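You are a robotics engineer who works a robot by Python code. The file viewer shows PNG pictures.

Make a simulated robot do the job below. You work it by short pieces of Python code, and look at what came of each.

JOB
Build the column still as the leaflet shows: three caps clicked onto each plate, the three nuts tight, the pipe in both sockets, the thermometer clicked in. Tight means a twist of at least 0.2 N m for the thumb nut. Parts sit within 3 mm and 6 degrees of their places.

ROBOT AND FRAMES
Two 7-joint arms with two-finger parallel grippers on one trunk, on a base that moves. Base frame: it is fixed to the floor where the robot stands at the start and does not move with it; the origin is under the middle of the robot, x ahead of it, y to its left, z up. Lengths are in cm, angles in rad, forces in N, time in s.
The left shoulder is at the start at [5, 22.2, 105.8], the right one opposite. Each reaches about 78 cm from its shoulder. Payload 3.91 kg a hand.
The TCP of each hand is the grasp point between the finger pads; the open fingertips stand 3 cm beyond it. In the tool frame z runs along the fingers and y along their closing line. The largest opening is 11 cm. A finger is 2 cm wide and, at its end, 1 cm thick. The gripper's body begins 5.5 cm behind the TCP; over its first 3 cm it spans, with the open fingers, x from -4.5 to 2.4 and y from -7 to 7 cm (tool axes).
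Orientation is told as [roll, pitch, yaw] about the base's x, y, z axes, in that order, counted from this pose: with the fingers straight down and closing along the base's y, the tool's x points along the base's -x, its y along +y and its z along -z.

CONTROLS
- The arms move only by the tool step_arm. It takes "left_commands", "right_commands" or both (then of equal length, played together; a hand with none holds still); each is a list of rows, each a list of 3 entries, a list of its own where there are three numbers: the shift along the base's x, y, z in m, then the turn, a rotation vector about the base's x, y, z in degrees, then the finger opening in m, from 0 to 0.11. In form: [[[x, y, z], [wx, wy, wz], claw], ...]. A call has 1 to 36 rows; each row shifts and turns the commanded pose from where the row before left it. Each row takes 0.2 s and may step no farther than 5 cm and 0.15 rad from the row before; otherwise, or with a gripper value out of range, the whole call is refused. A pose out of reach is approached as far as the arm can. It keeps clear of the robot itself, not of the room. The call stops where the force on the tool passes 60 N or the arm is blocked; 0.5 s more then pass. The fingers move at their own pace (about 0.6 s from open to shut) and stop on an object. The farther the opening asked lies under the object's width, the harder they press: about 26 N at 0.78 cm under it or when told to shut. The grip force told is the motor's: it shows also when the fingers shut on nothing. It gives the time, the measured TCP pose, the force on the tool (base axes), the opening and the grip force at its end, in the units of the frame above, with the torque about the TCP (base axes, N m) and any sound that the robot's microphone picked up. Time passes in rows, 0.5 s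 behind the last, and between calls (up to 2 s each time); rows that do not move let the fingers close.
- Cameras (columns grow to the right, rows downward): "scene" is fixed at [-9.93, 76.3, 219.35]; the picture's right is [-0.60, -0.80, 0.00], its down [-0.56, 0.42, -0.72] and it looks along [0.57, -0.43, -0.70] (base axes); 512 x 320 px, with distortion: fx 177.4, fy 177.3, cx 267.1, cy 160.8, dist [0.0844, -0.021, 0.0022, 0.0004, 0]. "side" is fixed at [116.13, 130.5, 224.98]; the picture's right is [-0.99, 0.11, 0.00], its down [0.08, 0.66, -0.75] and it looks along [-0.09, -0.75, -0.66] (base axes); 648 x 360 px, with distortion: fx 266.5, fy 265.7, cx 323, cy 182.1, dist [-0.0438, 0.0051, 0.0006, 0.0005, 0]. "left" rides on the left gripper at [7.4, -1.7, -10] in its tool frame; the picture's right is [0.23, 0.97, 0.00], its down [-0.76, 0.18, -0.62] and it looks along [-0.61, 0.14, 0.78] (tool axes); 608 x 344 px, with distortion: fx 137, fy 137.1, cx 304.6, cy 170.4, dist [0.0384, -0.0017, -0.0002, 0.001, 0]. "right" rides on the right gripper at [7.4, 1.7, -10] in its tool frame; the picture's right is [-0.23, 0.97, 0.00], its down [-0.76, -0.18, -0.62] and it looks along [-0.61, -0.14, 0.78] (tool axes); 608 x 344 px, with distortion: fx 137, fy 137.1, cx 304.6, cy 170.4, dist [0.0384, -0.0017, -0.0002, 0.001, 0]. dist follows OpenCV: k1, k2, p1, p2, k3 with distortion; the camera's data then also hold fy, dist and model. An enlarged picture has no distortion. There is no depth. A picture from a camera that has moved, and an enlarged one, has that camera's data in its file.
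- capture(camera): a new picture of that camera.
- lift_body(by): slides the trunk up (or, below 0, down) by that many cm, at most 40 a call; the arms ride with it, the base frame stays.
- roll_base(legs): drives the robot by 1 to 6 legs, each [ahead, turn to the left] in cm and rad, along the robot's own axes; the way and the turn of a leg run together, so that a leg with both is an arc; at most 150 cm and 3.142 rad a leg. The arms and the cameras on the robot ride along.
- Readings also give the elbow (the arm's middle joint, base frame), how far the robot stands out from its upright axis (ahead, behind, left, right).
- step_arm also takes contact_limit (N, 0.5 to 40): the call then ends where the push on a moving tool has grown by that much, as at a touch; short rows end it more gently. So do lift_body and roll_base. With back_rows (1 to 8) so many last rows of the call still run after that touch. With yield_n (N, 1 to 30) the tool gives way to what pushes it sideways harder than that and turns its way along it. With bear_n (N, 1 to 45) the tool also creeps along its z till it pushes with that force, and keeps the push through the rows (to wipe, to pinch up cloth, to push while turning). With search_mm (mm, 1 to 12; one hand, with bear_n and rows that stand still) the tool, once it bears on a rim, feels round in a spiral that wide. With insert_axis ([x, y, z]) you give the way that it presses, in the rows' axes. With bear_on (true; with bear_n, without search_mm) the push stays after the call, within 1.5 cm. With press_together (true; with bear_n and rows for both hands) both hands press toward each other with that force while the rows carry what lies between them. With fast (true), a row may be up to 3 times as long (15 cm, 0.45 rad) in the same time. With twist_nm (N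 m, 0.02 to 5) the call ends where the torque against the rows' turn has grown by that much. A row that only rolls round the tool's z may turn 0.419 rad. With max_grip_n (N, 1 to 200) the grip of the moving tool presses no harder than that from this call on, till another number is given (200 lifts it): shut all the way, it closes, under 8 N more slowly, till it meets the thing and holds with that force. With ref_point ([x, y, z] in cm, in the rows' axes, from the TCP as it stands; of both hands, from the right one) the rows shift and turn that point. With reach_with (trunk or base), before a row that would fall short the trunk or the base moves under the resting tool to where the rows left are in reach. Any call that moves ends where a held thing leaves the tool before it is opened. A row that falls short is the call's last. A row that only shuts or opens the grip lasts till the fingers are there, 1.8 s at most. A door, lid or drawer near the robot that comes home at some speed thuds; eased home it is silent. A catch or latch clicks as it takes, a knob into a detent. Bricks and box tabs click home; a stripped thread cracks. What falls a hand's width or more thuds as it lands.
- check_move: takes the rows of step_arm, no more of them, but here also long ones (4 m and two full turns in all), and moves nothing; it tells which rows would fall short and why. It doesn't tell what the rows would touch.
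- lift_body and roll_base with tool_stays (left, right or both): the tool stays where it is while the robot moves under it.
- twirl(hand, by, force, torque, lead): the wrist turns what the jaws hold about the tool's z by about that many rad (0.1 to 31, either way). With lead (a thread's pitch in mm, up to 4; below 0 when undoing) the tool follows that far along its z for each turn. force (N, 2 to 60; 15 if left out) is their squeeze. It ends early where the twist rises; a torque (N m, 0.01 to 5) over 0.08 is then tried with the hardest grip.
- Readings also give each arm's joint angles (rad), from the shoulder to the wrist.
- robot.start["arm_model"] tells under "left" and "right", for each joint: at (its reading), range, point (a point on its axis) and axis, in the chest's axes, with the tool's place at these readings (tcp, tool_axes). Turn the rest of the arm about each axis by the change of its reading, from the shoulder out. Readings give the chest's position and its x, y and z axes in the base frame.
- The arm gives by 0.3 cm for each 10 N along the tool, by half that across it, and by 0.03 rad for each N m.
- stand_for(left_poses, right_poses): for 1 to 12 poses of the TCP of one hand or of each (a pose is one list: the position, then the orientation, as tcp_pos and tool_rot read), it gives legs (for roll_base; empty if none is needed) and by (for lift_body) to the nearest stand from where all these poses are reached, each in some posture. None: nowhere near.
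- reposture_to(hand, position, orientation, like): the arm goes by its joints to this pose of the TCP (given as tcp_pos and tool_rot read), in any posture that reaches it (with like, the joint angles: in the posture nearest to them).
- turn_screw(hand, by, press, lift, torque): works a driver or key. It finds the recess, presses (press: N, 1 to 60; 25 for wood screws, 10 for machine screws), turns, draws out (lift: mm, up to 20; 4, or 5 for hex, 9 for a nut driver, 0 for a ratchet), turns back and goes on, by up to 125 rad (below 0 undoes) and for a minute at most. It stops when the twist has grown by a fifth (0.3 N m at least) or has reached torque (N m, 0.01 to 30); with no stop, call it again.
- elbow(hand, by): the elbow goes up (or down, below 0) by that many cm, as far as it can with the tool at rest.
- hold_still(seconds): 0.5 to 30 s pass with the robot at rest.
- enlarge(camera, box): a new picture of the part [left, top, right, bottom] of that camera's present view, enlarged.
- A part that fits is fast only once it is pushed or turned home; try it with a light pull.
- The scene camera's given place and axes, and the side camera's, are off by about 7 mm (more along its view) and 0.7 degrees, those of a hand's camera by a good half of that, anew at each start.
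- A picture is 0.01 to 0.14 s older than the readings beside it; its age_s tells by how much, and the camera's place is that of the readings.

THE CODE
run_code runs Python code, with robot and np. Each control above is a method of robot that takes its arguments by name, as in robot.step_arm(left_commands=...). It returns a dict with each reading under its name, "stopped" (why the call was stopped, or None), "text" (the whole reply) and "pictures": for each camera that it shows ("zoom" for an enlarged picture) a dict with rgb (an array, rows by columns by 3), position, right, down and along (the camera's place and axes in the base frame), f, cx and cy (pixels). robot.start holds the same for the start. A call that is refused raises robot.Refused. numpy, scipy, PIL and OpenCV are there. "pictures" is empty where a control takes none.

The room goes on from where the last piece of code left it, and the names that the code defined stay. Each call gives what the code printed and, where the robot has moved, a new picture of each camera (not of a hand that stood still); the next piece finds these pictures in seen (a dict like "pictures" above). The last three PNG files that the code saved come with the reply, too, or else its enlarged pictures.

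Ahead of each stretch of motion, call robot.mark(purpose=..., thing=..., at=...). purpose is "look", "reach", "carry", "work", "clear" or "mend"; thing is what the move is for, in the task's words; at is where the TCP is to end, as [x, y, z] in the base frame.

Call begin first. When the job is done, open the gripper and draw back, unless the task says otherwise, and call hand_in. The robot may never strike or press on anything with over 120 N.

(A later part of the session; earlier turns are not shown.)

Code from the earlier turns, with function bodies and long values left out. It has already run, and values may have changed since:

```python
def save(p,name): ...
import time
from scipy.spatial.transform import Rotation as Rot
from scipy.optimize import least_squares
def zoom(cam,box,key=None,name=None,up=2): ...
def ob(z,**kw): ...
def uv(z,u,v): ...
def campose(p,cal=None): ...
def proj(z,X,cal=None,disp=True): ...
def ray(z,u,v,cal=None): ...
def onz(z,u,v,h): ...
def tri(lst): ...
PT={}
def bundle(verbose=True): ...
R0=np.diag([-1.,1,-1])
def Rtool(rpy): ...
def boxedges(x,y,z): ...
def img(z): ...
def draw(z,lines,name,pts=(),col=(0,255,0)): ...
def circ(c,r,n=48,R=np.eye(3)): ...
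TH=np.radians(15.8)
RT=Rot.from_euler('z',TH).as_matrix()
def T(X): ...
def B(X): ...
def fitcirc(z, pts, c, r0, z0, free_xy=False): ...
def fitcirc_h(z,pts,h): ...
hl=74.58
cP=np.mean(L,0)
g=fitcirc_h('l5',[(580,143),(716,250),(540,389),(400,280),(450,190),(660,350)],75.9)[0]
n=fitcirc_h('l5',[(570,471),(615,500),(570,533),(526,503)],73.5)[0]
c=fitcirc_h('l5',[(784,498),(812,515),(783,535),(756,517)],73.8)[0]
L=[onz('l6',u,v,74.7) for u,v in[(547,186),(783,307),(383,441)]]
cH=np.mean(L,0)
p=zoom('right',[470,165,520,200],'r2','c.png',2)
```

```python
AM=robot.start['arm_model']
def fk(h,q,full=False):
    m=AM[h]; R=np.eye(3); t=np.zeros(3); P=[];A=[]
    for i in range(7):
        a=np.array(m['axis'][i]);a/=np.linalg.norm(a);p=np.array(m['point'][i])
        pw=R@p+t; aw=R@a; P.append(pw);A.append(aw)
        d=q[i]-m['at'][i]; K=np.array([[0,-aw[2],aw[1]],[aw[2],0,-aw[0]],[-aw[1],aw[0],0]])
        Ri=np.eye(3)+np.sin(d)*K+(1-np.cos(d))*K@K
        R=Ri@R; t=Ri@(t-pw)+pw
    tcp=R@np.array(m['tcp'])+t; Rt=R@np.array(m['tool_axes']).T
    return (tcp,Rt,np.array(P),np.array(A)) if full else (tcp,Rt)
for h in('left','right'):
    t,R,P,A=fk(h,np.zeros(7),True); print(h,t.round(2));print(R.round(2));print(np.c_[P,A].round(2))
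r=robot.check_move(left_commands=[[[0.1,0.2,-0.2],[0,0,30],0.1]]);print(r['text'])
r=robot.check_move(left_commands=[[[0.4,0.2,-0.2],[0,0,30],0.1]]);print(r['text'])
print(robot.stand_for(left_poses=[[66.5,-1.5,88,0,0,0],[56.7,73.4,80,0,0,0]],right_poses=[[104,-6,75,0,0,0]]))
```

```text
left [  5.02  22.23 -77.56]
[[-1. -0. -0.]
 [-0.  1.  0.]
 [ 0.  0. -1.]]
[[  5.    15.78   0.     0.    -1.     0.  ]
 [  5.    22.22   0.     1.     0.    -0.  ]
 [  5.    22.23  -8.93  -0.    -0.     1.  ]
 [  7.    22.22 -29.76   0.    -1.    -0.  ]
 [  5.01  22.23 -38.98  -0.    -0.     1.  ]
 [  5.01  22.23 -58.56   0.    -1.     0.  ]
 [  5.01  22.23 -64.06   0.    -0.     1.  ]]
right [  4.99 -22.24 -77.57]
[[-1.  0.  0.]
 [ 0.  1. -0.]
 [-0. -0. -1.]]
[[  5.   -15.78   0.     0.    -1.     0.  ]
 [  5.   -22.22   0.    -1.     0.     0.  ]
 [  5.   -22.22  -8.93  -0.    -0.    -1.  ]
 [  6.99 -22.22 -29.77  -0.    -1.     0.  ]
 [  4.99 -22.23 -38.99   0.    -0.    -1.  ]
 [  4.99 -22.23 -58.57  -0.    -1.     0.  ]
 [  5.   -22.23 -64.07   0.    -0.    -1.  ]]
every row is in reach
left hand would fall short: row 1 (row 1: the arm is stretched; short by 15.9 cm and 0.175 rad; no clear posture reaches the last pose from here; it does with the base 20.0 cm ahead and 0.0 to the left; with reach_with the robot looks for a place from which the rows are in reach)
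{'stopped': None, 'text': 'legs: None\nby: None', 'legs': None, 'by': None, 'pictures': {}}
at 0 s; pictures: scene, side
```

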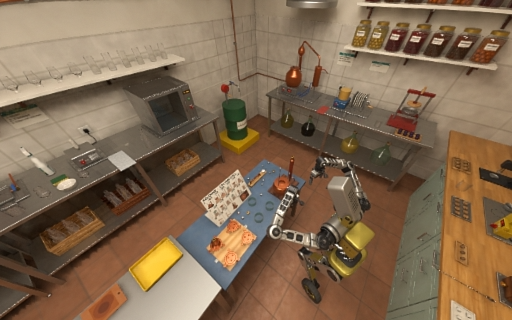

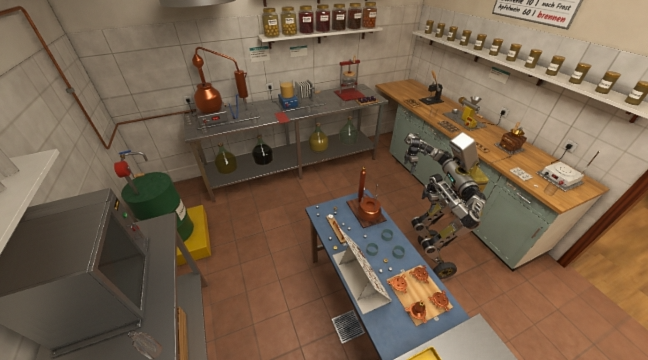

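```python
def RO(psi,th=0,roll=0):  # degrees, table frame
    return Rot.from_euler('z',psi,degrees=True).as_matrix()@Rot.from_euler('y',-th,degrees=True).as_matrix()@Rot.from_euler('x',roll,degrees=True).as_matrix()@R0
def sdbox(P,lo,hi):
    lo=np.array(lo);hi=np.array(hi);c=(lo+hi)/2;h=(hi-lo)/2;q=np.abs(P-c)-h
    return np.linalg.norm(np.maximum(q,0),axis=-1)+np.minimum(q.max(-1),0)
def sdcap(P,a,b,r):
    a=np.array(a,float);b=np.array(b,float);d=b-a;t=np.clip((P-a)@d/(d@d),0,1);return np.linalg.norm(P-a-t[...,None]*d,axis=-1)-r
def sdcyl(P,c,r,z0,z1):
    q=np.stack([np.linalg.norm(P[...,:2]-np.array(c)[:2],axis=-1)-r,np.abs(P[...,2]-(z0+z1)/2)-(z1-z0)/2],-1)
    return np.linalg.norm(np.maximum(q,0),axis=-1)+np.minimum(q.max(-1),0)
def sdgrip(P,h,gap,parts=False):  # P in tool frame
    s=-1 if h=='left' else 1; g=gap/2
    Q=P.copy();Q[...,1]=np.abs(Q[...,1])
    D=dict(tip=sdbox(Q,(-1,g,0.5),(1,g+1.0,3)),fing=sdbox(Q,(-1.2,g,-5.5),(1.2,g+1.5,0.5)),body=sdbox(P,(-2.4,-5.35,-10.3),(2.4,5.35,-5.4)),side=sdbox(P,(-4.5,-2.1,-10),(-2,2.1,-6)),
      wr=sdcyl(P,(0,0),3.6,-17,-10.3),w2=np.linalg.norm(P-np.array([0,0,-19.]),axis=-1)-5.0,cam=np.linalg.norm(P-np.array([7.9,1.8*s,-11]),axis=-1)-2.0,arm=sdcap(P,(3,.7*s,-13.3),(7.5,1.7*s,-11.7),1.0))
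    return D if parts else np.min(list(D.values()),0)
def cylpts(c,r,z0,z1,dz=0.4,n=12,top=True):
    t=np.linspace(0,2*np.pi,n,endpoint=False);zs=np.linspace(z0,z1,max(2,int((z1-z0)/dz)+1))
    P=[[c[0]+r*np.cos(a),c[1]+r*np.sin(a),z] for a in t for z in zs]
    if top:
        for rr in np.arange(0,r,max(dz,0.4)): P+=[[c[0]+rr*np.cos(a),c[1]+rr*np.sin(a),z1] for a in t]
    return np.array(P)
def pol(r,a,z=0): return np.array([r*np.cos(np.radians(a)),r*np.sin(np.radians(a)),z])
C0=np.mean([T(PT[k]) for k in('rA','rB','rC')],0);C0[2]=0;print(C0)
rodP=np.vstack([cylpts(C0+pol(6,a),.3,84.6,100.1,n=6) for a in(-30,90,210)])
conP=np.vstack([cylpts(C0+pol(15,-90),2.2,76,104.8,1.0),cylpts(C0+pol(15,-90),1.1,104.8,107.9,1.0)])
PIN={'S':-90,'F':30,'N':150}
def capclear(h,lev,pin,others,psi,th,gap=2.7,gz=1.25,tz=2.2):
    zb=85.4+4.4*lev; g=C0+pol(1.9,PIN[pin],zb+gz); R=RO(psi,th); tcp=g-R[:,2]*tz
    O=[cylpts(C0+pol(1.9,PIN[k]),1.1,zb,zb+1.9) if k in others else cylpts(C0+pol(1.9,PIN[k]),.45,zb,zb+1.1) for k in PIN if k!=pin]
    a=sdgrip((np.vstack(O)-tcp)@R,h,gap).min()
    b=min(sdgrip((np.vstack([rodP,conP])-tcp-[0,0,dz])@R,h,gap).min() for dz in(0,1.5))
    return a,b
for lev in(0,1):
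  for pin in 'SFN':
    print('lev',lev,pin,' rod clearance; cols tilt -30..50')
    for psi in range(-180,180,15):
        row=[capclear('left',lev,pin,'',psi,th)[1] for th in(-30,-20,-10,0,10,20,30,40,50)]
        oc=[capclear('left',lev,pin,o,psi,0)[0] for o in ['']+[k for k in PIN if k!=pin]]
        if -135<=psi<=90: print('%5d'%psi,' '.join('%5.1f'%x if x>0.3 else '    .' for x in row),'  none,%s:'%[k for k in PIN if k!=pin],np.round(oc,1))
```

```text
.     .     .     .     .     .     .   none,['F', 'N']: [0.9 0.9 0.3]
   90     .     .     .     .     .     .     .     .     .   none,['F', 'N']: [1.4 0.7 0.7]
lev 0 F  rod clearance; cols tilt -30..50
 -135     .     .     .     .     .     .     .   0.4   1.6   none,['S', 'N']: [0.9 0.9 0.3]
 -120     .     .     .     .     .     .     .     .   0.4   none,['S', 'N']: [ 0.4  0.4 -0. ]
 -105     .     .     .     .     .     .     .     .     .   none,['S', 'N']: [ 0.4  0.4 -0.2]
  -90     .     .     .     .     .     .     .     .     .   none,['S', 'N']: [ 0.5  0.5 -0.2]
  -75     .     .     .     .     .     .     .     .     .   none,['S', 'N']: [ 0.4  0.3 -0.2]
  -60     .     .     .   0.4     .     .     .     .     .   none,['S', 'N']: [ 0.4 -0.  -0. ]
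  -45     .     .     .   0.5     .     .     .     .     .   none,['S', 'N']: [ 0.4 -0.2  0.3]
  -30     .     .     .     .     .     .     .     .     .   none,['S', 'N']: [ 0.5 -0.2  0.5]
  -15     .     .     .     .     .     .     .     .     .   none,['S', 'N']: [ 0.4 -0.2  0.4]
    0     .     .     .     .     .     .     .     .     .   none,['S', 'N']: [ 0.4 -0.1  0.4]
   15     .     .     .     .     .     .     .     .     .   none,['S', 'N']: [0.9 0.3 0.9]
   30   0.4     .     .     .     .     .     .     .     .   none,['S', 'N']: [1.4 0.8 0.8]
   45     .     .     .     .     .     .     .     .     .   none,['S', 'N']: [0.9 0.9 0.3]
   60     .     .     .     .     .     .     .     .     .   none,['S', 'N']: [ 0.4  0.4 -0. ]
   75     .     .     .     .     .     .     .     .     .   none,['S', 'N']: [ 0.4  0.4 -0.2]
   90     .     .     .     .     .     .     .     .     .   none,['S', 'N']: [ 0.5  0.5 -0.2]
lev 0 N  rod clearance; cols tilt -30..50
 -135     .     .     .   0.5     .     .     .     .     .   none,['S', 'F']: [ 0.4 -0.2  0.3]
 -120     .     .     .     .     .     .     .     .     .   none,['S', 'F']: [ 0.4 -0.1 -0. ]
 -105     .     .     .     .     .     .     .     .     .   none,['S', 'F']: [ 0.4  0.3 -0.2]
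  -90     .     .     .   1.2     .     .     .     .     .   none,['S', 'F']: [ 0.5  0.5 -0.2]
  -75     .     .     .     .     .     .     .     .     .   none,['S', 'F']: [ 0.4  0.4 -0.2]
  -60     .     .     .     .     .     .     .     .   0.4   none,['S', 'F']: [ 0.4  0.4 -0. ]
  -45     .     .     .     .     .     .     .   0.4   1.6   none,['S', 'F']: [0.9 0.9 0.3]
  -30     .     .     .     .     .     .   0.4   1.7   2.0   none,['S', 'F']: [1.4 0.7 0.8]
  -15     .     .     .     .     .     .     .   0.4   1.6   none,['S', 'F']: [0.9 0.3 0.9]
    0     .     .     .     .     .     .     .     .   0.4   none,['S', 'F']: [ 0.4 -0.1  0.4]
   15     .     .     .     .     .     .     .     .     .   none,['S', 'F']: [ 0.4 -0.2  0.4]
   30     .     .     .     .     .     .     .     .     .   none,['S', 'F']: [ 0.5 -0.2  0.5]
   45     .     .     .     .     .     .     .     .     .   none,['S', 'F']: [ 0.4 -0.2  0.3]
   60     .     .     .   0.4     .     .     .     .     .   none,['S', 'F']: [ 0.4 -0.1 -0. ]
   75     .     .     .   0.5     .     .     .     .     .   none,['S', 'F']: [ 0.4  0.3 -0.2]
   90     .     .     .     .     .     .     .     .     .   none,['S', 'F']: [ 0.5  0.5 -0.2]
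lev 1 S  rod clearance; cols tilt -30..50
 -135     .     .     .     .     .     .     .     .     .   none,['F', 'N']: [ 0.4  0.4 -0.2]
 -120     .     .     .     .     .     .     .     .     .   none,['F', 'N']: [ 0.4  0.4 -0.1]
 -105     .     .     .     .     .     .     .     .     .   none,['F', 'N']: [0.9 0.9 0.3]
  -90     .     .     .     .     .   1.2     .     .     .   none,['F', 'N']: [1.4 0.7 0.7]
  -75     .     .     .     .     .     .     .     .     .   none,['F', 'N']: [0.9 0.3 0.9]
  -60     .     .     .     .     .     .     .     .     .   none,['F', 'N']: [ 0.4 -0.   0.4]
  -45     .     .     .     .     .     .     .     .     .   none,['F', 'N']: [ 0.4 -0.2  0.4]
  -30     .     .     .     .     .     .     .     .     .   none,['F', 'N']: [ 0.5 -0.2  0.5]
  -15     .     .     .   0.5   0.4     .     .     .     .   none,['F', 'N']: [ 0.4 -0.2  0.3]
    0     .     .     .   0.4   0.9     .     .     .     .   none,['F', 'N']: [ 0.4 -0.1 -0.1]
   15     .     .     .     .   1.0     .     .     .     .   none,['F', 'N']: [ 0.4  0.3 -0.2]
   30     .     .     .   1.2   0.7     .     .     .     .   none,['F', 'N']: [ 0.5  0.5 -0.2]
   45     .     .     .     .     .     .     .     .     .   none,['F', 'N']: [ 0.4  0.4 -0.2]
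   60     .     .     .     .     .     .     .     .     .   none,['F', 'N']: [ 0.4  0.4 -0.1]
   75     .     .     .     .     .     .     .     .     .   none,['F', 'N']: [0.9 0.9 0.3]
   90     .     .     .     .     .     .     .     .     .   none,['F', 'N']: [1.4 0.7 0.7]
lev 1 F  rod clearance; cols tilt -30..50
 -135     .     .     .     .     .     .     .   0.4   1.6   none,['S', 'N']: [0.9 0.9 0.3]
 -120     .     .     .     .     .     .     .     .   0.4   none,['S', 'N']: [ 0.4  0.4 -0. ]
 -105     .     .     .     .     .     .     .     .     .   none,['S', 'N']: [ 0.4  0.4 -0.2]
  -90     .     .     .   1.2   0.7     .     .     .     .   none,['S', 'N']: [ 0.5  0.5 -0.2]
  -75     .     .     .     .   1.0     .     .     .     .   none,['S', 'N']: [ 0.4  0.3 -0.2]
  -60     .     .     .   0.4   0.9     .     .     .     .   none,['S', 'N']: [ 0.4 -0.  -0. ]
  -45     .     .     .   0.5   0.4     .     .     .     .   none,['S', 'N']: [ 0.4 -0.2  0.3]
  -30     .     .     .     .     .     .     .     .     .   none,['S', 'N']: [ 0.5 -0.2  0.5]
  -15     .     .     .     .     .     .     .     .     .   none,['S', 'N']: [ 0.4 -0.2  0.4]
    0     .     .     .     .     .     .     .     .     .   none,['S', 'N']: [ 0.4 -0.1  0.4]
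   15     .     .     .     .     .     .     .     .     .   none,['S', 'N']: [0.9 0.3 0.9]
   30   0.4     .     .     .     .   1.2     .     .     .   none,['S', 'N']: [1.4 0.8 0.8]
   45     .     .     .     .     .     .     .     .     .   none,['S', 'N']: [0.9 0.9 0.3]
   60     .     .     .     .     .     .     .     .     .   none,['S', 'N']: [ 0.4  0.4 -0. ]
   75     .     .     .     .     .     .     .     .     .   none,['S', 'N']: [ 0.4  0.4 -0.2]
   90     .     .     .     .     .     .     .     .     .   none,['S', 'N']: [ 0.5  0.5 -0.2]
lev 1 N  rod clearance; cols tilt -30..50
 -135     .     .     .   0.5   0.4     .     .     .     .   none,['S', 'F']: [ 0.4 -0.2  0.3]
 -120     .     .     .   0.4   0.9     .     .     .     .   none,['S', 'F']: [ 0.4 -0.1 -0. ]
 -105     .     .     .     .   1.0     .     .     .     .   none,['S', 'F']: [ 0.4  0.3 -0.2]
  -90     .     .     .   1.2   0.7     .     .     .     .   none,['S', 'F']: [ 0.5  0.5 -0.2]
  -75     .     .     .     .     .     .     .     .     .   none,['S', 'F']: [ 0.4  0.4 -0.2]
  -60     .     .     .     .     .     .     .     .   0.4   none,['S', 'F']: [ 0.4  0.4 -0. ]
  -45     .     .     .     .     .     .     .   0.4   1.6   none,['S', 'F']: [0.9 0.9 0.3]
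  -30     .     .     .     .     .     .   0.4   1.7   2.0   none,['S', 'F']: [1.4 0.7 0.8]
  -15     .     .     .     .     .     .     .   0.4   1.6   none,['S', 'F']: [0.9 0.3 0.9]
    0     .     .     .     .     .     .     .     .   0.4   none,['S', 'F']: [ 0.4 -0.1  0.4]
   15     .     .     .     .     .     .     .     .     .   none,['S', 'F']: [ 0.4 -0.2  0.4]
   30     .     .     .   1.2   0.7     .     .     .     .   none,['S', 'F']: [ 0.5 -0.2  0.5]
   45     .     .     .     .   1.0     .     .     .     .   none,['S', 'F']: [ 0.4 -0.2  0.3]
   60     .     .     .   0.4   0.9     .     .     .     .   none,['S', 'F']: [ 0.4 -0.1 -0. ]
   75     .     .     .   0.5   0.4     .     .     .     .   none,['S', 'F']: [ 0.4  0.3 -0.2]
   90     .     .     .     .     .     .     .     .     .   none,['S', 'F']: [ 0.5  0.5 -0.2]
at 0 s; pictures: none, as the robot has not moved
```

```python
def rx(a):c,s=np.cos(a),np.sin(a);return np.array([[1,0,0],[0,c,-s],[0,s,c]])
def ry(a):c,s=np.cos(a),np.sin(a);return np.array([[c,0,s],[0,1,0],[-s,0,c]])
def rz(a):c,s=np.cos(a),np.sin(a);return np.array([[c,-s,0],[s,c,0],[0,0,1]])
LIM=np.array(AM['left']['range']); E1=np.array([2,0,-29.77]);E2=np.array([-2,0,-28.8])
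def wrap(a): return (a+np.pi)%(2*np.pi)-np.pi
def swframe(n,s):
    up=np.array([0,0,1.])-n[2]*n; up/=np.linalg.norm(up); return up,s*np.cross(up,n)
def ik(h,p,R,sw):
    """p,R in chest frame; sw: elbow swivel in deg, 0=out, 90=up, -90=down. returns list of q, elbow, wrist"""
    s=1 if h=='left' else -1; S=np.array([5,22.22*s,0]); W=p-19*R[:,2]; d=np.linalg.norm(W-S)
    a,b=np.linalg.norm(E1),np.linalg.norm(E2); c=(d*d-a*a-b*b)/(2*a*b)
    if abs(c)>1: return [],None,W
    q4=np.arccos(c)+np.arctan2(2,29.77)+np.arctan2(2,28.8)
    w=E1+ry(-q4)@E2; n0=w/np.linalg.norm(w); e0=E1-(E1@n0)*n0; e0/=np.linalg.norm(e0)
    n=(W-S)/d; up,out=swframe(n,s); e=out*np.cos(np.radians(sw))+up*np.sin(np.radians(sw))
    M=np.c_[n,e,np.cross(n,e)]@np.c_[n0,e0,np.cross(n0,e0)].T
    El=S+M@E1; sols=[]
    b0=np.arcsin(np.clip(-M[1,2],-1,1))
    N=(M@ry(-q4)).T@R@R0
    for b_ in(b0,np.pi*s-b0):
        cb=np.cos(b_); a_=np.arctan2(M[0,2]/cb,M[2,2]/cb); c_=np.arctan2(M[1,0]/cb,M[1,1]/cb)
        for sg in(1,-1):
            be=sg*np.arccos(np.clip(N[2,2],-1,1)); al=np.arctan2(sg*N[1,2],sg*N[0,2]); ga=np.arctan2(sg*N[2,1],-sg*N[2,0])
            sols.append(np.array([-a_,s*b_,s*c_,q4,s*al,-be,s*ga]))
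    return sols,El,W
def margin(q): return np.minimum(q-LIM[:,0],LIM[:,1]-q).min()
def swivel(h,q):
    s=1 if h=='left' else -1
    t,R,P,A=fk(h,q,True);S=P[1];n=P[5]-S;n/=np.linalg.norm(n);up,out=swframe(n,s);e=P[3]-S
    return np.degrees(np.arctan2(e@up,e@out))
for h in('left','right'):
    q=np.array(AM[h]['at']);t,R=fk(h,q);sw=swivel(h,q);print(h,sw,q);print(np.array(ik(h,t,R,sw)[0]))
# environment (table frame)
TZ=71.9
def linepts(a,b,d=1.0):
    a=np.array(a,float);b=np.array(b,float);return a+np.linspace(0,1,max(2,int(np.linalg.norm(b-a)/d)+1))[:,None]*(b-a)
leafP=np.vstack([linepts((83.9,v,72.5),(99.2,v,98.4),1.5) for v in np.linspace(2.2,44.2,20)]+[linepts((99.2,v,98.4),(103,v,72.5),2) for v in(8,38)])
boilP=np.vstack([cylpts(C0,7.2,84,84.6,1.5,24),cylpts(C0,8.6,76,82,2,24,False)])
pipeP=np.vstack([cylpts((92,-5.2),.9,74,80,1,6),linepts((92,-5.2,78.3),(92,-20.2,77.3)),cylpts((92,-20.2),.8,74,77,1,6)])
thP=cylpts(T(PT['th']),1.8,75,76.4,1,8)
rackP=np.vstack([linepts((u,-3,73.9),(u,-29.5,73.9)) for u in(90.2,93.8)])
colP=cylpts(C0,4.6,85,98.3,2,12); headP=np.vstack([cylpts(C0,2.85,101.5,103.7,.7,16,False),cylpts(C0,1.1,105,107.6,.6,10),cylpts(C0,1.9,99,105,1,12,False)])
ENV=dict(rod=rodP,con=conP,leaf=leafP,boil=boilP,pipe=pipeP,th=thP,rack=rackP)
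def armclear(S,El,W,P):
    return min(sdcap(P,S,El,5.0).min(),sdcap(P,El,W,4.5).min(),np.linalg.norm(P-El,axis=1).min()-6, El[2]-6-TZ if El[0]>44 else 99)
def toch(stand,p,R):
    u,v,hd,zc=stand;Rc=rz(np.radians(hd));return (np.array(p)-[u,v,zc])@Rc,Rc.T@R
def fromch(stand,p):
    u,v,hd,zc=stand;return rz(np.radians(hd))@p+[u,v,zc]
def evalpose(h,stand,p,R,P,sws=range(-20,81,10)):
    pc,Rc=toch(stand,p,R);s=1 if h=='left' else -1;out=[]
    for sw in sws:
        sols,El,W=ik(h,pc,Rc,sw)
        if not sols: return None
        m=[margin(q) for q in sols]
        out.append((sw,max(m),armclear(fromch(stand,np.array([5,22.22*s,0])),fromch(stand,El),fromch(stand,W),P),sols[int(np.argmax(m))],m))
    return out
def gp(g,psi,th,tz=2.2):
    R=RO(psi,th);return np.array(g,float)-R[:,2]*tz,R
def pt(k,z): x=T(PT[k]);x[2]=z;return x
for k in('P1','P2','P3','H'): PT[k]=np.mean([PT[k+x] for x in 'abc'],0)
PT['n3']=onz('d3',419,549,73.4)
Pall=np.vstack(list(ENV.values()))
def capg(lev,pin): return C0+pol(1.9,PIN[pin],85.4+4.4*lev+1.25)
tasks=[('P2','left',*gp(pt('P2',74.4),-30,0,2.5),0),('P3','left',*gp(pt('P3',74.4),-30,0,2.5),0),('P1','left',*gp(pt('P1',74.4),-30,0,2.5),0),('H','left',*gp(pt('H',80),0,20,1),0),
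('plate hi','left',*gp(C0+[0,0,103],-30,0,2.5),0),('plate lo','left',*gp(C0+[0,0,85],-30,0,2.5),0),('g1','left',*gp(pt('g1',74.5),-30,0),0),('g3','left',*gp(pt('g3',74.5),-30,0),0),
('capS','left',*gp(capg(0,'S'),30,3),0),('capF','left',*gp(capg(0,'F'),-90,3),0),('capF2','left',*gp(capg(0,'F'),-150,40),0),('capN','left',*gp(capg(0,'N'),-30,40),0),
('c6','left',*gp(pt('c6',73.1),-20,40),0),('c3','left',*gp(pt('c3',73.1),-60,40),0),('c4','left',*gp(pt('c4',73.1),-30,3),0),('c9','left',*gp(pt('c9',73.1),-30,40),0),
('c1','right',*gp(pt('c1',73.1),20,30),0),('c2','right',*gp(pt('c2',73.1),30,30),0),('c3','right',*gp(pt('c3',73.1),30,30),0),('capS2','right',*gp(capg(2,'S'),30,30),0),('capF2','right',*gp(capg(2,'F'),30,30),0),
('n1','right',*gp(pt('n1',73),0,0),0),('n3','left',*gp(pt('n3',73),60,25),0),('pipe','left',*gp((92,-12,77),90,0,2),8),('th','right',*gp(pt('th',76),30,30),0),('th','left',*gp(pt('th',76),-40,30),0)]
for stand in[(36,-14,-10,106),(37,-16,0,106),(38,-12,-16,106)]:
    print(stand)
    for n,h,p,R,dz in tasks:
        o=evalpose(h,stand[:3]+(stand[3]+dz,),p,R,Pall)
        pc,Rc=toch(stand[:3]+(stand[3]+dz,),p,R);d=np.linalg.norm(pc-19*Rc[:,2]-[5,22.22*(1 if h=='left' else -1),0])
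        print('%9s %5s d=%.0f'%(n,h,d),'--' if o is None else ' '.join('%4.0f'%c if m>0.08 else '   x' for sw,m,c,q,_ in o))
```

```text
left -3.1578700877321157 [ 1.924  0.867 -1.403  1.996  1.974 -1.862  1.21 ]
[[ 1.924  0.867 -1.403  1.996  1.974 -1.862  1.21 ]
 [ 1.924  0.867 -1.403  1.996 -1.167  1.862 -1.932]
 [-1.217  2.275  1.739  1.996  1.974 -1.862  1.21 ]
 [-1.217  2.275  1.739  1.996 -1.167  1.862 -1.932]]
right -4.813303989879823 [ 1.967  0.509 -1.275  1.637 -1.154  2.01  -1.864]
[[ 1.967  0.509 -1.275  1.638  1.988 -2.01   1.278]
 [ 1.967  0.509 -1.275  1.638 -1.153  2.01  -1.864]
 [-1.174  2.632  1.867  1.638  1.988 -2.01   1.278]
 [-1.174  2.632  1.867  1.638 -1.153  2.01  -1.864]]
(36, -14, -10, 106)
       P2  left d=35   23   23   23   23   23   23   23   23   23   23   23
       P3  left d=51   23   23   23   23   23   23   23   23   23   23   23
       P1  left d=44   15   15   15   15   15   15   15   15   15   15   15
        H  left d=54   20   22   23   23   23   23   23   23   23   23   23
 plate hi  left d=37    x    x   17   17   17   17   17   17   17   17    x
 plate lo  left d=33    0    1    2    3    3    4    4    4    4    4    4
       g1  left d=20    x    x    x    x    x    x    x    x    x    x    x
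       g3  left d=23    x    x    x    x    x    x    x    x    x    x    x
     capS  left d=34    x    2    3    4    4    4    4    4    4    4    4
     capF  left d=32    2    3    4    4    4    4    4    4    4    4    4
    capF2  left d=38    9    9    9    9    9    9    9    9    x    x    x
     capN  left d=20    x    x    x    x    x    x    x    x    x    x    x
       c6  left d=47    5    5    5    5    5    6    6    x    x    x    x
       c3  left d=47    5    5    5    5    5    5    5    5    x    x    x
       c4  left d=48   11   11   12   12   12   11   11   11    x    x    x
       c9  left d=35   23   23   23   23   23   23   23   23   23   23   23
       c1 right d=53   10   11   11   10   10    9    8    x    x    x    x
       c2 right d=55    5    6    6    5    5    4    3    2    x    x    x
       c3 right d=43    4    4    4    5    5    5    4    x    x    x    x
    capS2 right d=22    x    x    x    x    x    x    x    x    x    x    x
    capF2 right d=24   -2   -0    1    3    5    6    7    8    9    9    x
       n1 right d=49    6    6    6    7    6    6    5    x    x    x    x
       n3  left d=54    5    5    5    5    5    5    6    6    x    x    x
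     pipe  left d=53   10   10   10   10   10   10   10    x    x    x    x
       th right d=48    4    4    5    5    5    4    4    3    x    x    x
       th  left d=49   10   10   10   10   10   10   10   10    x    x    x
(37, -16, 0, 106)
       P2  left d=36   25   25   25   25   25   25   25   25   25   25   25
       P3  left d=52   25   25   25   25   25   25   25   25   25   25   25
       P1  left d=46   15   15   15   15   15   15   15   15   15   15   15
        H  left d=56   21   23   24   25   25    x   25   25   25   25   25
 plate hi  left d=38    x    x   17   17   17   17   17   17   17   17    x
 plate lo  left d=34    0    1    2    3    3    4    4    4    4    4    4
       g1  left d=22    x    x    x    x    x    x    x    x    x    x    x
       g3  left d=25   25   25   25   25   25   25   25   25   25   25    x
     capS  left d=35    x    2    3    4    4    4    4    4    4    4    x
     capF  left d=33    2    3    3    4    4    4    4    4    4    4    4
    capF2  left d=40    9    9    9    9    9    9    9    9    9    x    x
     capN  left d=20    x    x    x    x    x    x    x    x    x    x    x
       c6  left d=49    5    5    5    6    6    6    6    x    x    x    x
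       c3  left d=48    5    5    5    5    5    5    5    5    x    x    x
       c4  left d=50   11   11   11   11   11   11   11   10    x    x    x
       c9  left d=37   23   23   23    x   23   23   23   23   23   23   23
       c1 right d=48   11   11   11   11   10   10    9    x    x    x    x
       c2 right d=50    8    8    8    7    7    6    5    x    x    x    x
       c3 right d=38    5    5    5    6    6    6    x    x    x    x    x
    capS2 right d=19    x    x    x    x    x    x    x    x    x    x    x
    capF2 right d=22    x    x    x    x    x    x    x    x    x    x    x
       n1 right d=44    8    9    9    9    8    7    7    x    x    x    x
       n3  left d=57    6    6    6    6    6    6    6    6    x    x    x
     pipe  left d=56   10   10   10   10   11   11   11   11    x    x    x
       th right d=43    6    7    7    7    7    6    6    x    x    x    x
       th  left d=51   10   10   10   10   10   10   10    9    x    x    x
(38, -12, -16, 106)
       P2  left d=32   21    x    x    x   21   21   21   21   21   21   21
       P3  left d=49   21   21   21   21   21   21   21   21   21   21   21
       P1  left d=40   15   15   15   15   15   15   15   15   15   15   15
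        H  left d=51   20   21   21   21   21   21   21   21   21   21   21
 plate hi  left d=36    x    x   17   17   17   17   17   17   17   17    x
 plate lo  left d=31    1    2    2    3    4    4    4    4    4    4    4
       g1  left d=17    x    x    x    x    x    x    x    x    x    x    x
       g3  left d=19    x    x    x    x    x    x    x    x    x    x    x
     capS  left d=33    x    3    4    4    4    4    4    4    4    4    4
     capF  left d=30    3    3    4    4    4    4    4    4    4    4    4
    capF2  left d=35    9    9    9    9    9    9    9    9    x    x    x
     capN  left d=20    x    x    x    x    x    x    x    x    x    x    x
       c6  left d=43    5    5    5    5    5    5    5    x    x    x    x
       c3  left d=44    5    5    5    5    5    5    5    x    x    x    x
       c4  left d=46   11   11   11   12   12   12   12   12    x    x    x
       c9  left d=33   21    x    x   21   21   21   21   21   21   21   21
       c1 right d=53    9    9    9    9    9    8    7    x    x    x    x
       c2 right d=56    3    4    4    4    3    3    2    1    x    x    x
       c3 right d=43    3    4    4    4    4    4    4    x    x    x    x
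    capS2 right d=21    x    x    x    x    x    x    x    x    x    x    x
    capF2 right d=24    x    x    x    x    x    x    x    x    x    x    x
       n1 right d=49    5    5    6    6    6    5    4    4    x    x    x
       n3  left d=51    3    3    3    4    4    4    5    x    x    x    x
     pipe  left d=50    8    8    9    9    9   10   10    x    x    x    x
       th right d=48    3    3    4    4    4    3    3    2    x    x    x
       th  left d=46   11   11   11   11   11   11   11   10    x    x    x
at 0 s; pictures: none, as the robot has not moved
```

```python
def tscore(h,stand,p,R,P,sws=(0,20)):
    pc,Rc=toch(stand,p,R);s=1 if h=='left' else -1
    d=np.linalg.norm(pc-19*Rc[:,2]-[5,22.22*s,0])
    if d>57: return (57-d)
    o=evalpose(h,stand,p,R,P,sws)
    return min(min(min(c,m*25) for sw,m,c,q,_ in o),(57.5-d)*2)
Ps=np.vstack([np.vstack([linepts(C0+pol(6,a,85),C0+pol(6,a,100.3),2.5) for a in(-30,90,210)]),cylpts(C0+pol(15,-90),2.2,76,106,4,6),leafP[::5]])
def opts(h,g,L,tz=2.2): return [(h,)+gp(g,a,b,tz) for a,b in L]
TK=dict(P2=opts('left',pt('P2',74.4),[(-30,0)]),P3=opts('left',pt('P3',74.4),[(-30,0),(90,0)]),H=opts('left',pt('H',80),[(0,30),(40,30)],1),
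 plhi=opts('left',C0+[0,0,102],[(-30,0)]),pllo=opts('left',C0+[0,0,85],[(-30,0)]),g1=opts('left',pt('g1',74.5),[(-30,0)])+opts('right',pt('g1',74.5),[(-30,0),(30,0)]),g3=opts('left',pt('g3',74.5),[(-30,0)]),
 capS=opts('left',capg(0,'S'),[(30,3)]),capN=opts('left',capg(0,'N'),[(-30,38)]),capN1=opts('left',capg(1,'N')+[0,0,3],[(-30,38)]),
 c6=opts('left',pt('c6',73.1),[(-20,40)]),c3=opts('left',pt('c3',73.1),[(-60,40)])+opts('right',pt('c3',73.1),[(40,25)]),
 c1=opts('right',pt('c1',73.1),[(20,30),(0,40)]),c2=opts('right',pt('c2',73.1),[(30,30),(15,40)]),
 capF2=opts('right',capg(2,'F'),[(30,30)]),capS2=opts('right',capg(2,'S'),[(30,30)]),
 n1=opts('right',pt('n1',73),[(0,0)]),n3=opts('left',pt('n3',73),[(60,25),(45,35)]),pipe=opts('left',(92,-12,77),[(90,0)],2))
t0=time.time();res=[]
for u in(24,27,30,33,36):
  for v in(-20,-16,-12,-8):
    for hd in(-20,-10,0,10):
      for zc in(106,112):
        s={k:max(tscore(h,(u,v,hd,zc),p,R,Ps) for h,p,R in o) for k,o in TK.items()}
        res.append((min(s.values()),(u,v,hd,zc),s))
res.sort(key=lambda r:-r[0]);print(time.time()-t0)
for r in res[:14]: print(round(r[0],1),r[1],{k:round(float(x),1) for k,x in r[2].items() if x<4})
```

```text
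2.6763904094696045
1.0 (33, -12, -10, 106) {'pllo': 1.6, 'g1': 1.1, 'g3': 2.4, 'capS': 2.9, 'capN': 1.0, 'capN1': 1.4, 'c2': 3.7, 'capF2': 3.5, 'capS2': 1.2, 'n1': 4.0}
0.2 (33, -8, -10, 106) {'pllo': 1.6, 'g1': 2.3, 'g3': 1.3, 'capS': 2.9, 'c2': 1.8, 'capF2': 2.3, 'capS2': 0.2, 'n1': 2.4, 'n3': 2.1, 'pipe': 1.7}
-0.5 (33, -16, 0, 106) {'P3': 2.4, 'pllo': 1.4, 'g1': 3.7, 'capS': 2.8, 'capN': 0.5, 'capN1': 0.8, 'capF2': 2.0, 'capS2': -0.4, 'n3': -0.4, 'pipe': -0.5}
-0.8 (30, -12, -10, 106) {'pllo': 1.5, 'g1': 3.5, 'capS': 2.8, 'capN': 2.3, 'capN1': 2.6, 'c2': -0.5, 'capS2': 3.7, 'n1': 1.8, 'n3': -0.6, 'pipe': -0.8}
-0.8 (30, -16, -10, 106) {'pllo': 1.5, 'g1': 2.9, 'capS': 2.8, 'capN': -0.8, 'capN1': -0.5, 'c2': -0.5, 'capF2': 3.5, 'n1': 3.1, 'n3': 2.2, 'pipe': 2.1}
-1.0 (33, -12, -10, 112) {'pllo': 2.1, 'g3': -1.0, 'capS': 3.7, 'capN': 2.4, 'capN1': 0.9, 'c2': 1.1, 'capF2': 2.5, 'capS2': 0.0, 'n1': 3.2, 'n3': 1.2, 'pipe': 2.6}
-1.2 (36, -12, -10, 106) {'pllo': 1.8, 'g1': -1.2, 'g3': 0.1, 'capS': 3.2, 'capN': 0.1, 'capN1': 0.5, 'capF2': 1.2, 'capS2': -1.2}
-1.4 (33, -8, -10, 112) {'pllo': 2.1, 'capS': 3.7, 'c2': -0.1, 'capF2': 1.1, 'capS2': -1.0, 'n1': 1.6, 'n3': -1.4, 'pipe': -0.8}
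-1.8 (33, -8, -20, 106) {'P2': 0.8, 'pllo': 1.8, 'g1': -0.9, 'g3': -1.0, 'capS': 3.2, 'capN': 1.9, 'capN1': 2.1, 'c1': 1.5, 'c2': -1.8, 'capS2': 3.7, 'n1': -0.7}
-2.0 (33, -12, 0, 106) {'pllo': 1.4, 'g3': 1.6, 'capS': 2.8, 'capN': 3.6, 'capN1': 3.9, 'capF2': 0.3, 'capS2': -2.0, 'n3': -1.7, 'pipe': -1.9}
-2.0 (33, -12, -20, 106) {'P2': 1.1, 'pllo': 1.8, 'g1': -2.0, 'g3': 0.5, 'capS': 3.3, 'capN': -1.6, 'capN1': -1.3, 'c1': 2.9, 'c2': -1.5, 'n1': 0.9}
-2.1 (36, -8, -20, 112) {'P2': -2.1, 'P3': 3.5, 'pllo': 2.5, 'g1': 0.6, 'g3': 0.1, 'capN': 2.8, 'capN1': 1.4, 'c1': 2.8, 'c2': -1.0, 'capF2': 1.9, 'capS2': -0.1, 'n1': 0.7}
-2.2 (36, -8, -10, 106) {'pllo': 1.8, 'g1': 0.1, 'g3': -1.1, 'capS': 3.1, 'capN': 3.7, 'capN1': 2.7, 'capF2': -0.2, 'capS2': -2.2}
-2.2 (33, -16, -10, 106) {'pllo': 1.6, 'g1': 0.4, 'capS': 3.0, 'capN': -2.2, 'capN1': -1.9, 'capF2': 2.8, 'capS2': 2.8}
at 0 s; pictures: none, as the robot has not moved
```

```python
from scipy.spatial.transform import Slerp
S=dict(robot.start)
GAP={'left':11.0,'right':11.0}
def upd(r):
    for k,v in r.items():
        if k not in('pictures',): S[k]=v
    return r
def pose(h): return T(S[h+'_tcp_pos']), RT.T@Rtool(S[h+'_tool_rot'])
def angs(R):
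    e=Rot.from_matrix(R@R0).as_euler('xyz',degrees=True); return np.array([e[2],-e[1],e[0]])
def stand():
    c=T(S['chest position']);ax=np.array(S['chest axes'][0]);return (c[0],c[1],np.degrees(np.arctan2(ax[1],ax[0])-TH),c[2])
def show(r=None,hs=('left','right')):
    if r is not None:
        extra={k:v for k,v in r.items() if k not in robot.start and k not in('pictures',)}
        print('t',r.get('time_s'),'stopped:',r['stopped'],extra if extra else '')
    for h in hs:
        p,R=pose(h);q=np.array(S[h+'_joint angles'])
        print(h,p.round(2),angs(R).round(1),'gap',S[h+'_finger_gap'],'grip',S[h+'_grip_force'],'F',T(S[h+'_wrist_force']).round(1),'M',T(S[h+'_wrist_torque']).round(2),'sw %.0f'%swivel(h,q),'q',q.round(2))
    print('stand',np.round(stand(),2))
def rang(Ra,Rb): return np.linalg.norm(Rot.from_matrix(Rb@Ra.T).as_rotvec())
def mkpath(h,wps,vmax=4.5,wmax=0.135,blend=4.0,n=None,start=None,ease=True):
    """wps: list of (p,R[,gap]); corners are rounded; returns list of (p,R,gap) per row"""
    p0,Ra=pose(h) if start is None else start[:2]
    K=[(p0,Ra,GAP[h] if start is None else start[2])]
    for w in wps: K.append((np.array(w[0],float),K[-1][1] if w[1] is None else w[1],w[2] if len(w)>2 else K[-1][2]))
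    seg=[max(np.linalg.norm(b[0]-a[0])/vmax,rang(a[1],b[1])/wmax,1e-3) for a,b in zip(K,K[1:])]
    s=np.r_[0,np.cumsum(seg)]; sl=Slerp(s,Rot.from_matrix([k[1] for k in K])); Pk=np.array([k[0] for k in K])
    def lin(t): return np.array([np.interp(t,s,Pk[:,i]) for i in range(3)])
    def pos(t):
        for i in range(1,len(K)-1):
            la=np.linalg.norm(Pk[i]-Pk[i-1]);lb=np.linalg.norm(Pk[i+1]-Pk[i])
            if la<1e-3 or lb<1e-3: continue
            b=min(blend,la*.45,lb*.45);ta=s[i]-seg[i-1]*b/la;tb=s[i]+seg[i]*b/lb
            if ta<t<tb:
                x=(t-ta)/(tb-ta);return (1-x)**2*lin(ta)+2*x*(1-x)*Pk[i]+x*x*lin(tb)
        return lin(t)
    N=n or (int(np.ceil(s[-1]+2.0)) if ease else int(np.ceil(s[-1])))
    w=np.ones(N)
    if ease and N>=4: w[0]=.35;w[1]=.75;w[-1]=.3;w[-2]=.7
    ts=np.minimum(np.cumsum(w)/w.sum()*s[-1],s[-1])
    return [(pos(t),sl(t).as_matrix(),float(np.interp(t,s,[k[2] for k in K]))) for t in ts]
def rows(h,path):
    p,R=pose(h);out=[]
    for q,Q,g in path:
        out.append([list(map(float,B(q-p)/100)),list(map(float,np.degrees(B(Rot.from_matrix(Q@R.T).as_rotvec())))),float(np.clip(g/100,0,.11))]);p,R=q,Q
    return out
def sim(h,path,env=None,sw=None,st=None,verbose=True):
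    st=st or stand();q=np.array(S[h+'_joint angles']);sw=swivel(h,q) if sw is None else sw;s=1 if h=='left' else -1
    env=ENV if env is None else env; rep=[]
    for p,R,g in path:
        pc,Rc=toch(st,p,R);sols,El,W=ik(h,pc,Rc,sw)
        if not sols: rep.append(None);continue
        sols=[q+wrap(x-q) for x in sols];q=min(sols,key=lambda x:np.abs(x-q).sum())
        Sx,El,W=fromch(st,np.array([5,22.22*s,0])),fromch(st,El),fromch(st,W)
        a=min((armclear(Sx,El,W,P),k) for k,P in env.items());b=min((sdgrip((P-p)@R,h,g).min(),k) for k,P in env.items())
        rep.append((margin(q),q.copy(),a,b))
    if verbose:
        ok=[r for r in rep if r];print(h,'rows',len(path),'unreachable',len(rep)-len(ok))
        if ok:
            m=min(ok,key=lambda r:r[0]);print('  joint margin %.2f'%m[0],m[1].round(2),'end q',ok[-1][1].round(2));print('  arm clear %.1f %s'%min(r[2] for r in ok),' hand clear %.1f %s'%min(r[3] for r in ok))
    return rep
def chk(**paths):
    r=robot.check_move(**{h+'_commands':rows(h,p) for h,p in paths.items()});print(r['text']);return r
def mark(purpose,thing,p): robot.mark(purpose=purpose,thing=thing,at=[round(float(x),1) for x in B(p)])
def go(left=None,right=None,quiet=False,**kw):
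    a={};hs=[]
    for h,p in(('left',left),('right',right)):
        if p is not None: a[h+'_commands']=rows(h,p);GAP[h]=p[-1][2];hs.append(h)
    r=upd(robot.step_arm(**a,**kw))
    if not quiet: show(r,hs)
    return r
STD=(31.5,-11,-8,105.75)
def fromstand(p,R,st):  # pose wanted at stand st -> the same arm pose at the present stand
    pc,Rc=toch(st,p,R);c=stand();return fromch(c,pc),rz(np.radians(c[2]))@Rc
pR=mkpath('right',[fromstand((55,-50,100),RO(10),STD)]);sim('right',pR);chk(right=pR)
print(stand())
```

```text
right rows 9 unreachable 0
  joint margin -0.31 [ 3.27  1.42 -2.83  2.2  -1.18  1.83 -2.76] end q [ 3.27  1.42 -2.83  2.2  -1.18  1.83 -2.76]
  arm clear 33.4 con  hand clear 24.0 rod
every row is in reach
(np.float64(-0.026143737335472816), np.float64(0.01779058734651008), np.float64(-15.8), np.float64(105.74999999999999))
at 0 s; pictures: scene, side
```

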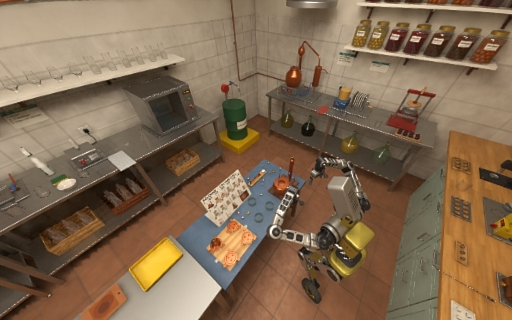

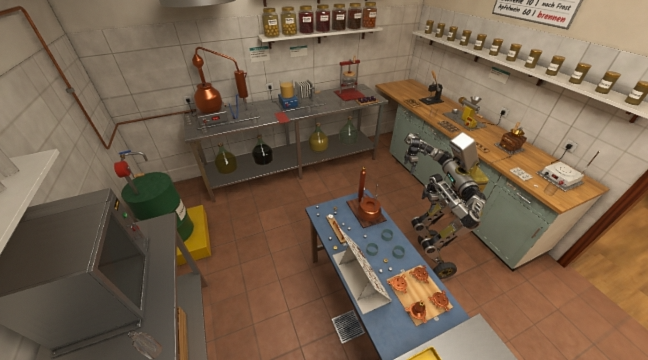

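```python
def scan(h,p,R,st=None,br=None,sws=range(-40,61,10),P=None):
    st=st or stand();pc,Rc=toch(st,p,R);s=1 if h=='left' else -1;br=np.sign(S[h+'_joint angles'][5]) if br is None else br;o=[]
    for sw in sws:
        sols,El,W=ik(h,pc,Rc,sw)
        if not sols: print('too far');return
        q=max([x for x in sols if np.sign(x[5])==br],key=margin);j=np.argmin(np.minimum(q-LIM[:,0],LIM[:,1]-q))+1
        c=armclear(fromch(st,np.array([5,22.22*s,0])),fromch(st,El),fromch(st,W),Pall if P is None else P)
        o.append('%d:%.2f(j%d)/%.0f'%(sw,margin(q),j,c))
    print('d=%.0f'%np.linalg.norm(W-[5,22.22*s,0]),' '.join(o))
for p,a in[((55,-50,100),(10,0)),((60,-52,96),(10,0)),((66,-52,96),(20,0)),((66,-52,96),(0,0)),((58,-50,92),(10,0)),((60,-52,100),(15,20))]:
    print(p,a);scan('right',p,RO(*a),STD);scan('right',p,RO(*a),STD,br=-1)
for n,h,p,R,dz in tasks:
    if h=='right': print(n,angs(R).round());scan(h,p,R,(34,-11,-8,106))
```

```text
(55, -50, 100) (10, 0)
d=30 -40:-0.35(j6)/15 -30:-0.20(j6)/15 -20:-0.05(j6)/15 -10:0.10(j6)/15 0:0.21(j7)/15 10:0.14(j7)/15 20:0.06(j7)/15 30:-0.03(j7)/15 40:-0.13(j7)/15 50:-0.02(j7)/15 60:-0.13(j2)/15
d=30 -40:-0.35(j6)/15 -30:-0.20(j6)/15 -20:-0.05(j6)/15 -10:0.10(j6)/15 0:0.25(j6)/15 10:0.31(j4)/15 20:0.31(j4)/15 30:0.31(j4)/15 40:0.17(j2)/15 50:0.02(j2)/15 60:-0.13(j2)/15
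(60, -52, 96) (10, 0)
d=34 -40:-0.30(j6)/14 -30:-0.15(j6)/14 -20:0.00(j6)/14 -10:0.15(j6)/14 0:0.15(j7)/14 10:0.11(j7)/14 20:0.06(j7)/14 30:-0.01(j7)/14 40:-0.10(j7)/14 50:-0.07(j7)/14 60:-0.03(j2)/14
d=34 -40:-0.30(j6)/14 -30:-0.15(j6)/14 -20:0.00(j6)/14 -10:0.15(j6)/14 0:0.30(j6)/14 10:0.45(j6)/14 20:0.45(j4)/14 30:0.41(j2)/14 40:0.26(j2)/14 50:0.11(j2)/14 60:-0.03(j2)/14
(66, -52, 96) (20, 0)
d=39 -40:-0.27(j6)/13 -30:-0.13(j6)/13 -20:-0.01(j7)/13 -10:-0.02(j7)/13 0:-0.04(j7)/13 10:-0.08(j7)/13 20:-0.13(j7)/13 30:-0.09(j7)/13 40:-0.01(j7)/13 50:0.09(j7)/13 60:-0.02(j2)/13
d=39 -40:-0.27(j6)/13 -30:-0.13(j6)/13 -20:0.01(j6)/13 -10:0.16(j6)/13 0:0.29(j6)/13 10:0.43(j1)/13 20:0.50(j2)/13 30:0.38(j2)/13 40:0.25(j2)/13 50:0.11(j2)/13 60:-0.02(j2)/13
(66, -52, 96) (0, 0)
d=39 -40:-0.27(j6)/13 -30:-0.13(j6)/13 -20:0.01(j6)/13 -10:0.16(j6)/13 0:0.29(j6)/13 10:0.27(j7)/13 20:0.22(j7)/13 30:0.16(j7)/13 40:0.08(j7)/13 50:-0.02(j7)/13 60:-0.13(j7)/13
d=39 -40:-0.27(j6)/13 -30:-0.13(j6)/13 -20:0.01(j6)/13 -10:0.16(j6)/13 0:0.29(j6)/13 10:0.43(j1)/13 20:0.50(j2)/13 30:0.38(j2)/13 40:0.25(j2)/13 50:0.11(j2)/13 60:-0.02(j2)/13
(58, -50, 92) (10, 0)
d=30 -40:-0.27(j6)/11 -30:-0.11(j6)/11 -20:0.05(j6)/11 -10:0.21(j6)/11 0:0.24(j7)/11 10:0.21(j7)/11 20:0.16(j7)/11 30:0.11(j7)/11 40:0.03(j7)/11 50:-0.08(j7)/11 60:-0.06(j7)/11
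d=30 -40:-0.27(j6)/11 -30:-0.11(j6)/11 -20:0.05(j6)/11 -10:0.21(j6)/11 0:0.31(j4)/11 10:0.31(j4)/11 20:0.31(j4)/11 30:0.31(j4)/11 40:0.30(j2)/11 50:0.15(j2)/11 60:-0.00(j2)/11
(60, -52, 100) (15, 20)
d=31 -40:-0.00(j6)/18 -30:0.06(j7)/18 -20:0.04(j7)/18 -10:0.01(j7)/18 0:-0.03(j7)/18 10:-0.09(j7)/18 20:-0.11(j7)/18 30:-0.01(j7)/18 40:0.12(j7)/18 50:0.02(j2)/18 60:-0.12(j2)/18
d=31 -40:-0.00(j6)/18 -30:0.15(j6)/18 -20:0.31(j6)/18 -10:0.35(j4)/18 0:0.35(j4)/18 10:0.35(j4)/18 20:0.35(j4)/18 30:0.31(j2)/18 40:0.17(j2)/18 50:0.02(j2)/18 60:-0.12(j2)/18
c1 [20. 30.  0.]
d=54 -40:0.12(j7)/6 -30:0.07(j7)/7 -20:0.04(j7)/8 -10:0.01(j7)/8 0:-0.00(j7)/9 10:0.00(j7)/8 20:0.02(j7)/8 30:0.07(j7)/7 40:0.16(j7)/6 50:0.06(j3)/5 60:-0.11(j3)/4
c2 [30. 30.  0.]
d=56 -40:0.28(j7)/0 -30:0.25(j7)/1 -20:0.22(j7)/2 -10:0.21(j7)/2 0:0.21(j7)/2 10:0.23(j7)/2 20:0.26(j7)/2 30:0.31(j7)/1 40:0.27(j3)/0 50:0.09(j3)/-1 60:-0.08(j3)/-2
c3 [30. 30.  0.]
d=44 -40:-0.12(j7)/1 -30:-0.03(j7)/2 -20:0.05(j7)/3 -10:0.13(j7)/3 0:0.20(j7)/3 10:0.26(j7)/4 20:0.33(j7)/4 30:0.32(j3)/4 40:0.15(j3)/3 50:-0.01(j3)/3 60:-0.16(j3)/2
capS2 [30. 30.  0.]
d=21 -40:-0.10(j6)/0 -30:-0.02(j4)/1 -20:-0.02(j4)/2 -10:-0.02(j4)/3 0:-0.02(j4)/5 10:-0.02(j4)/6 20:-0.02(j4)/7 30:-0.02(j4)/7 40:-0.02(j4)/8 50:-0.02(j4)/8 60:-0.02(j4)/8
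capF2 [30. 30.  0.]
d=24 -40:-0.11(j6)/-2 -30:0.05(j6)/-1 -20:0.07(j4)/-0 -10:0.07(j4)/1 0:0.07(j4)/3 10:0.07(j4)/4 20:0.07(j4)/6 30:0.07(j4)/7 40:0.07(j4)/8 50:0.07(j4)/9 60:0.07(j4)/9
n1 [ 0. -0.  0.]
d=50 -40:0.25(j6)/2 -30:0.34(j6)/3 -20:0.42(j7)/4 -10:0.45(j7)/4 0:0.47(j7)/5 10:0.48(j7)/5 20:0.47(j7)/5 30:0.39(j3)/4 40:0.22(j3)/4 50:0.05(j3)/3 60:-0.10(j3)/2
th [30. 30.  0.]
d=48 -40:-0.11(j7)/0 -30:-0.03(j7)/1 -20:0.03(j7)/2 -10:0.09(j7)/3 0:0.13(j7)/3 10:0.17(j7)/3 20:0.19(j7)/3 30:0.19(j7)/3 40:0.15(j7)/2 50:0.05(j7)/1 60:-0.09(j7)/1
at 0 s; pictures: none, as the robot has not moved
```

```python
pre=pt('P2',0)+[0,0,88]
a=[fromstand(pre,RO(-30),STD)+(10.4,)]; b=[fromstand((58,-50,96),RO(-3),STD)+(4.0,)]
n=max(len(mkpath('left',a)),len(mkpath('right',b)))
pL=mkpath('left',a,n=n);pR=mkpath('right',b,n=n)
sim('left',pL);sim('right',pR,sw=0);r=chk(left=pL,right=pR)
if 'every row' in r['text']:
    mark('reach','first plate',pre)
    r=go(left=pL,right=pR); print(r['text'])
```

```text
left rows 11 unreachable 0
  joint margin -2.13 [ 4.77  1.03 -4.7   2.09  1.58 -1.64 -0.4 ] end q [ 4.77  1.03 -4.7   2.09  1.58 -1.64 -0.4 ]
  arm clear 35.2 rod  hand clear 29.6 rod
right rows 11 unreachable 0
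  joint margin 0.02 [ 2.82  1.41 -2.55  2.17 -1.3   1.7  -2.54] end q [ 2.82  1.41 -2.55  2.17 -1.3   1.7  -2.54]
  arm clear 32.8 con  hand clear 23.7 rod
every row is in reach
t 2.9 stopped: None {"left joints allow a turn about the tool's z of": [2.443, -3.316], "right joints allow a turn about the tool's z of": [5.411, -0.349]}
left [33.25 44.13 87.9 ] [-38.    0.1  -0.1] gap 10.41 grip 0.1 F [-0.3  0.2 -0.3] M [-0.01  0.   -0.02] sw -9 q [ 1.82  2.12 -1.67  2.09  1.52 -1.73 -0.42]
right [ 21.01 -42.13  95.88] [-11.   -0.1   0. ] gap 4.02 grip 0.0 F [0.1 0.2 0.1] M [-0.02 -0.   -0.01] sw -7 q [ 1.95  1.48 -1.64  2.17 -1.36  1.81 -2.51]
stand [  0.06   0.02 -15.8  106.17]
time_s: 2.9
left_tcp_pos: [19.98, 51.52, 87.9]
left_tool_rot: [-0.002, -0.002, -0.388]
left_wrist_force: [-0.3, 0.1, -0.3]
left_wrist_torque: [-0.01, 0.0, -0.02]
left_finger_gap: 10.41
left_grip_force: 0.1
left_joint angles: [1.817, 2.121, -1.674, 2.087, 1.515, -1.726, -0.419]
left_elbow: [-8.5, 48.58, 102.79]
right_tcp_pos: [31.69, -34.82, 95.88]
right_tool_rot: [0.0, 0.001, 0.084]
right_wrist_force: [0.0, 0.2, 0.1]
right_wrist_torque: [-0.02, -0.01, -0.01]
right_finger_gap: 4.02
right_grip_force: 0.0
right_joint angles: [1.953, 1.48, -1.639, 2.175, -1.361, 1.806, -2.51]
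right_elbow: [9.17, -51.75, 107.94]
left joints allow a turn about the tool's z of: [2.443, -3.316]
right joints allow a turn about the tool's z of: [5.411, -0.349]
trunk travel left (down, up): [-30.0, 18.2]
robot x, y, heading: [0.12, 0.03, -0.001]
stands out: [36.5, 29.3, 58.1, 57.9]
chest position: [0.05, 0.03, 106.17]
chest axes: [[1.0, 0.0, 0.0], [0.0, 1.0, 0.0001], [0.0, -0.0001, 1.0]]
at 3 s; pictures: scene, right, left, side
```

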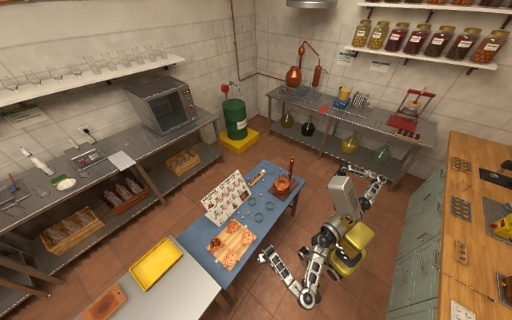

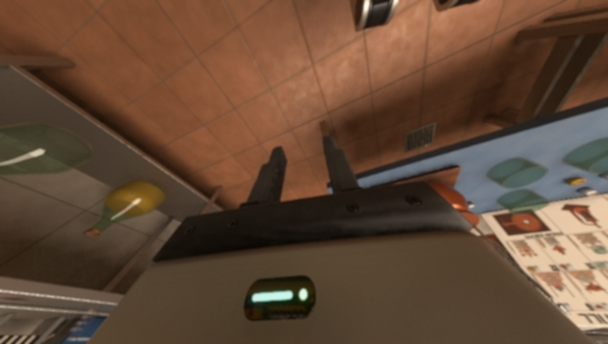

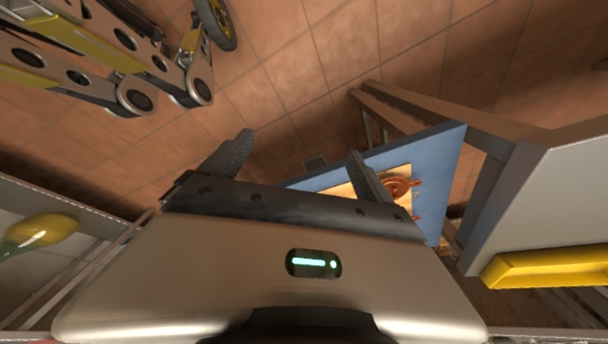

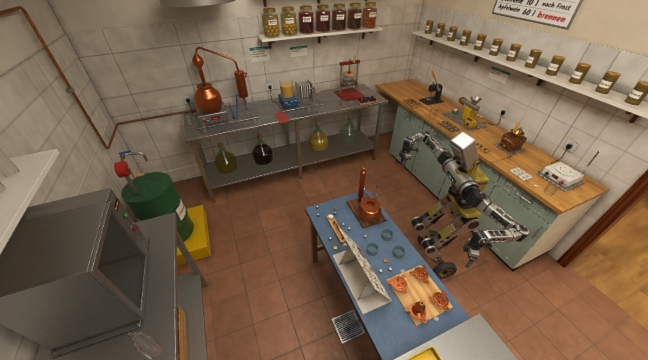

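```python
def arcs(x,s0):
    u,v,h=s0;h=np.radians(h)
    for l,t in((x[0],x[1]),(x[0],x[2])):
        c=l*np.sinc(t/2/np.pi);u+=c*np.cos(h+t/2);v+=c*np.sin(h+t/2);h+=t
    return np.array([u,v,np.degrees(h)])
s=least_squares(lambda x:arcs(x,stand()[:3])-STD[:3],[16,0,0]).x;print(s)
mark('reach','first plate',pre)
r=upd(robot.roll_base(legs=[[float(s[0]),float(s[1])],[float(s[0]),float(s[2])]]));show(r);print(r['robot x, y, heading'])
```

```text
[16.718 -0.19   0.326]
t 5.6 stopped: None 
left [58.7  36.87 87.89] [-30.8   0.1   0. ] gap 10.41 grip 0.1 F [-0.7 -0.4  0.6] M [ 0.01 -0.02 -0.02] sw -9 q [ 1.81  2.12 -1.67  2.09  1.52 -1.72 -0.42]
right [ 57.19 -50.11  95.79] [-3.8  0.1 -0. ] gap 4.02 grip 0.1 F [0.1 0.6 0. ] M [-0.01  0.02  0.02] sw -7 q [ 1.95  1.48 -1.64  2.17 -1.36  1.81 -2.51]
stand [ 31.07 -11.04  -8.68 106.19]
[33.07, -2.25, 0.124]
at 6 s; pictures: scene, right, left, side
```

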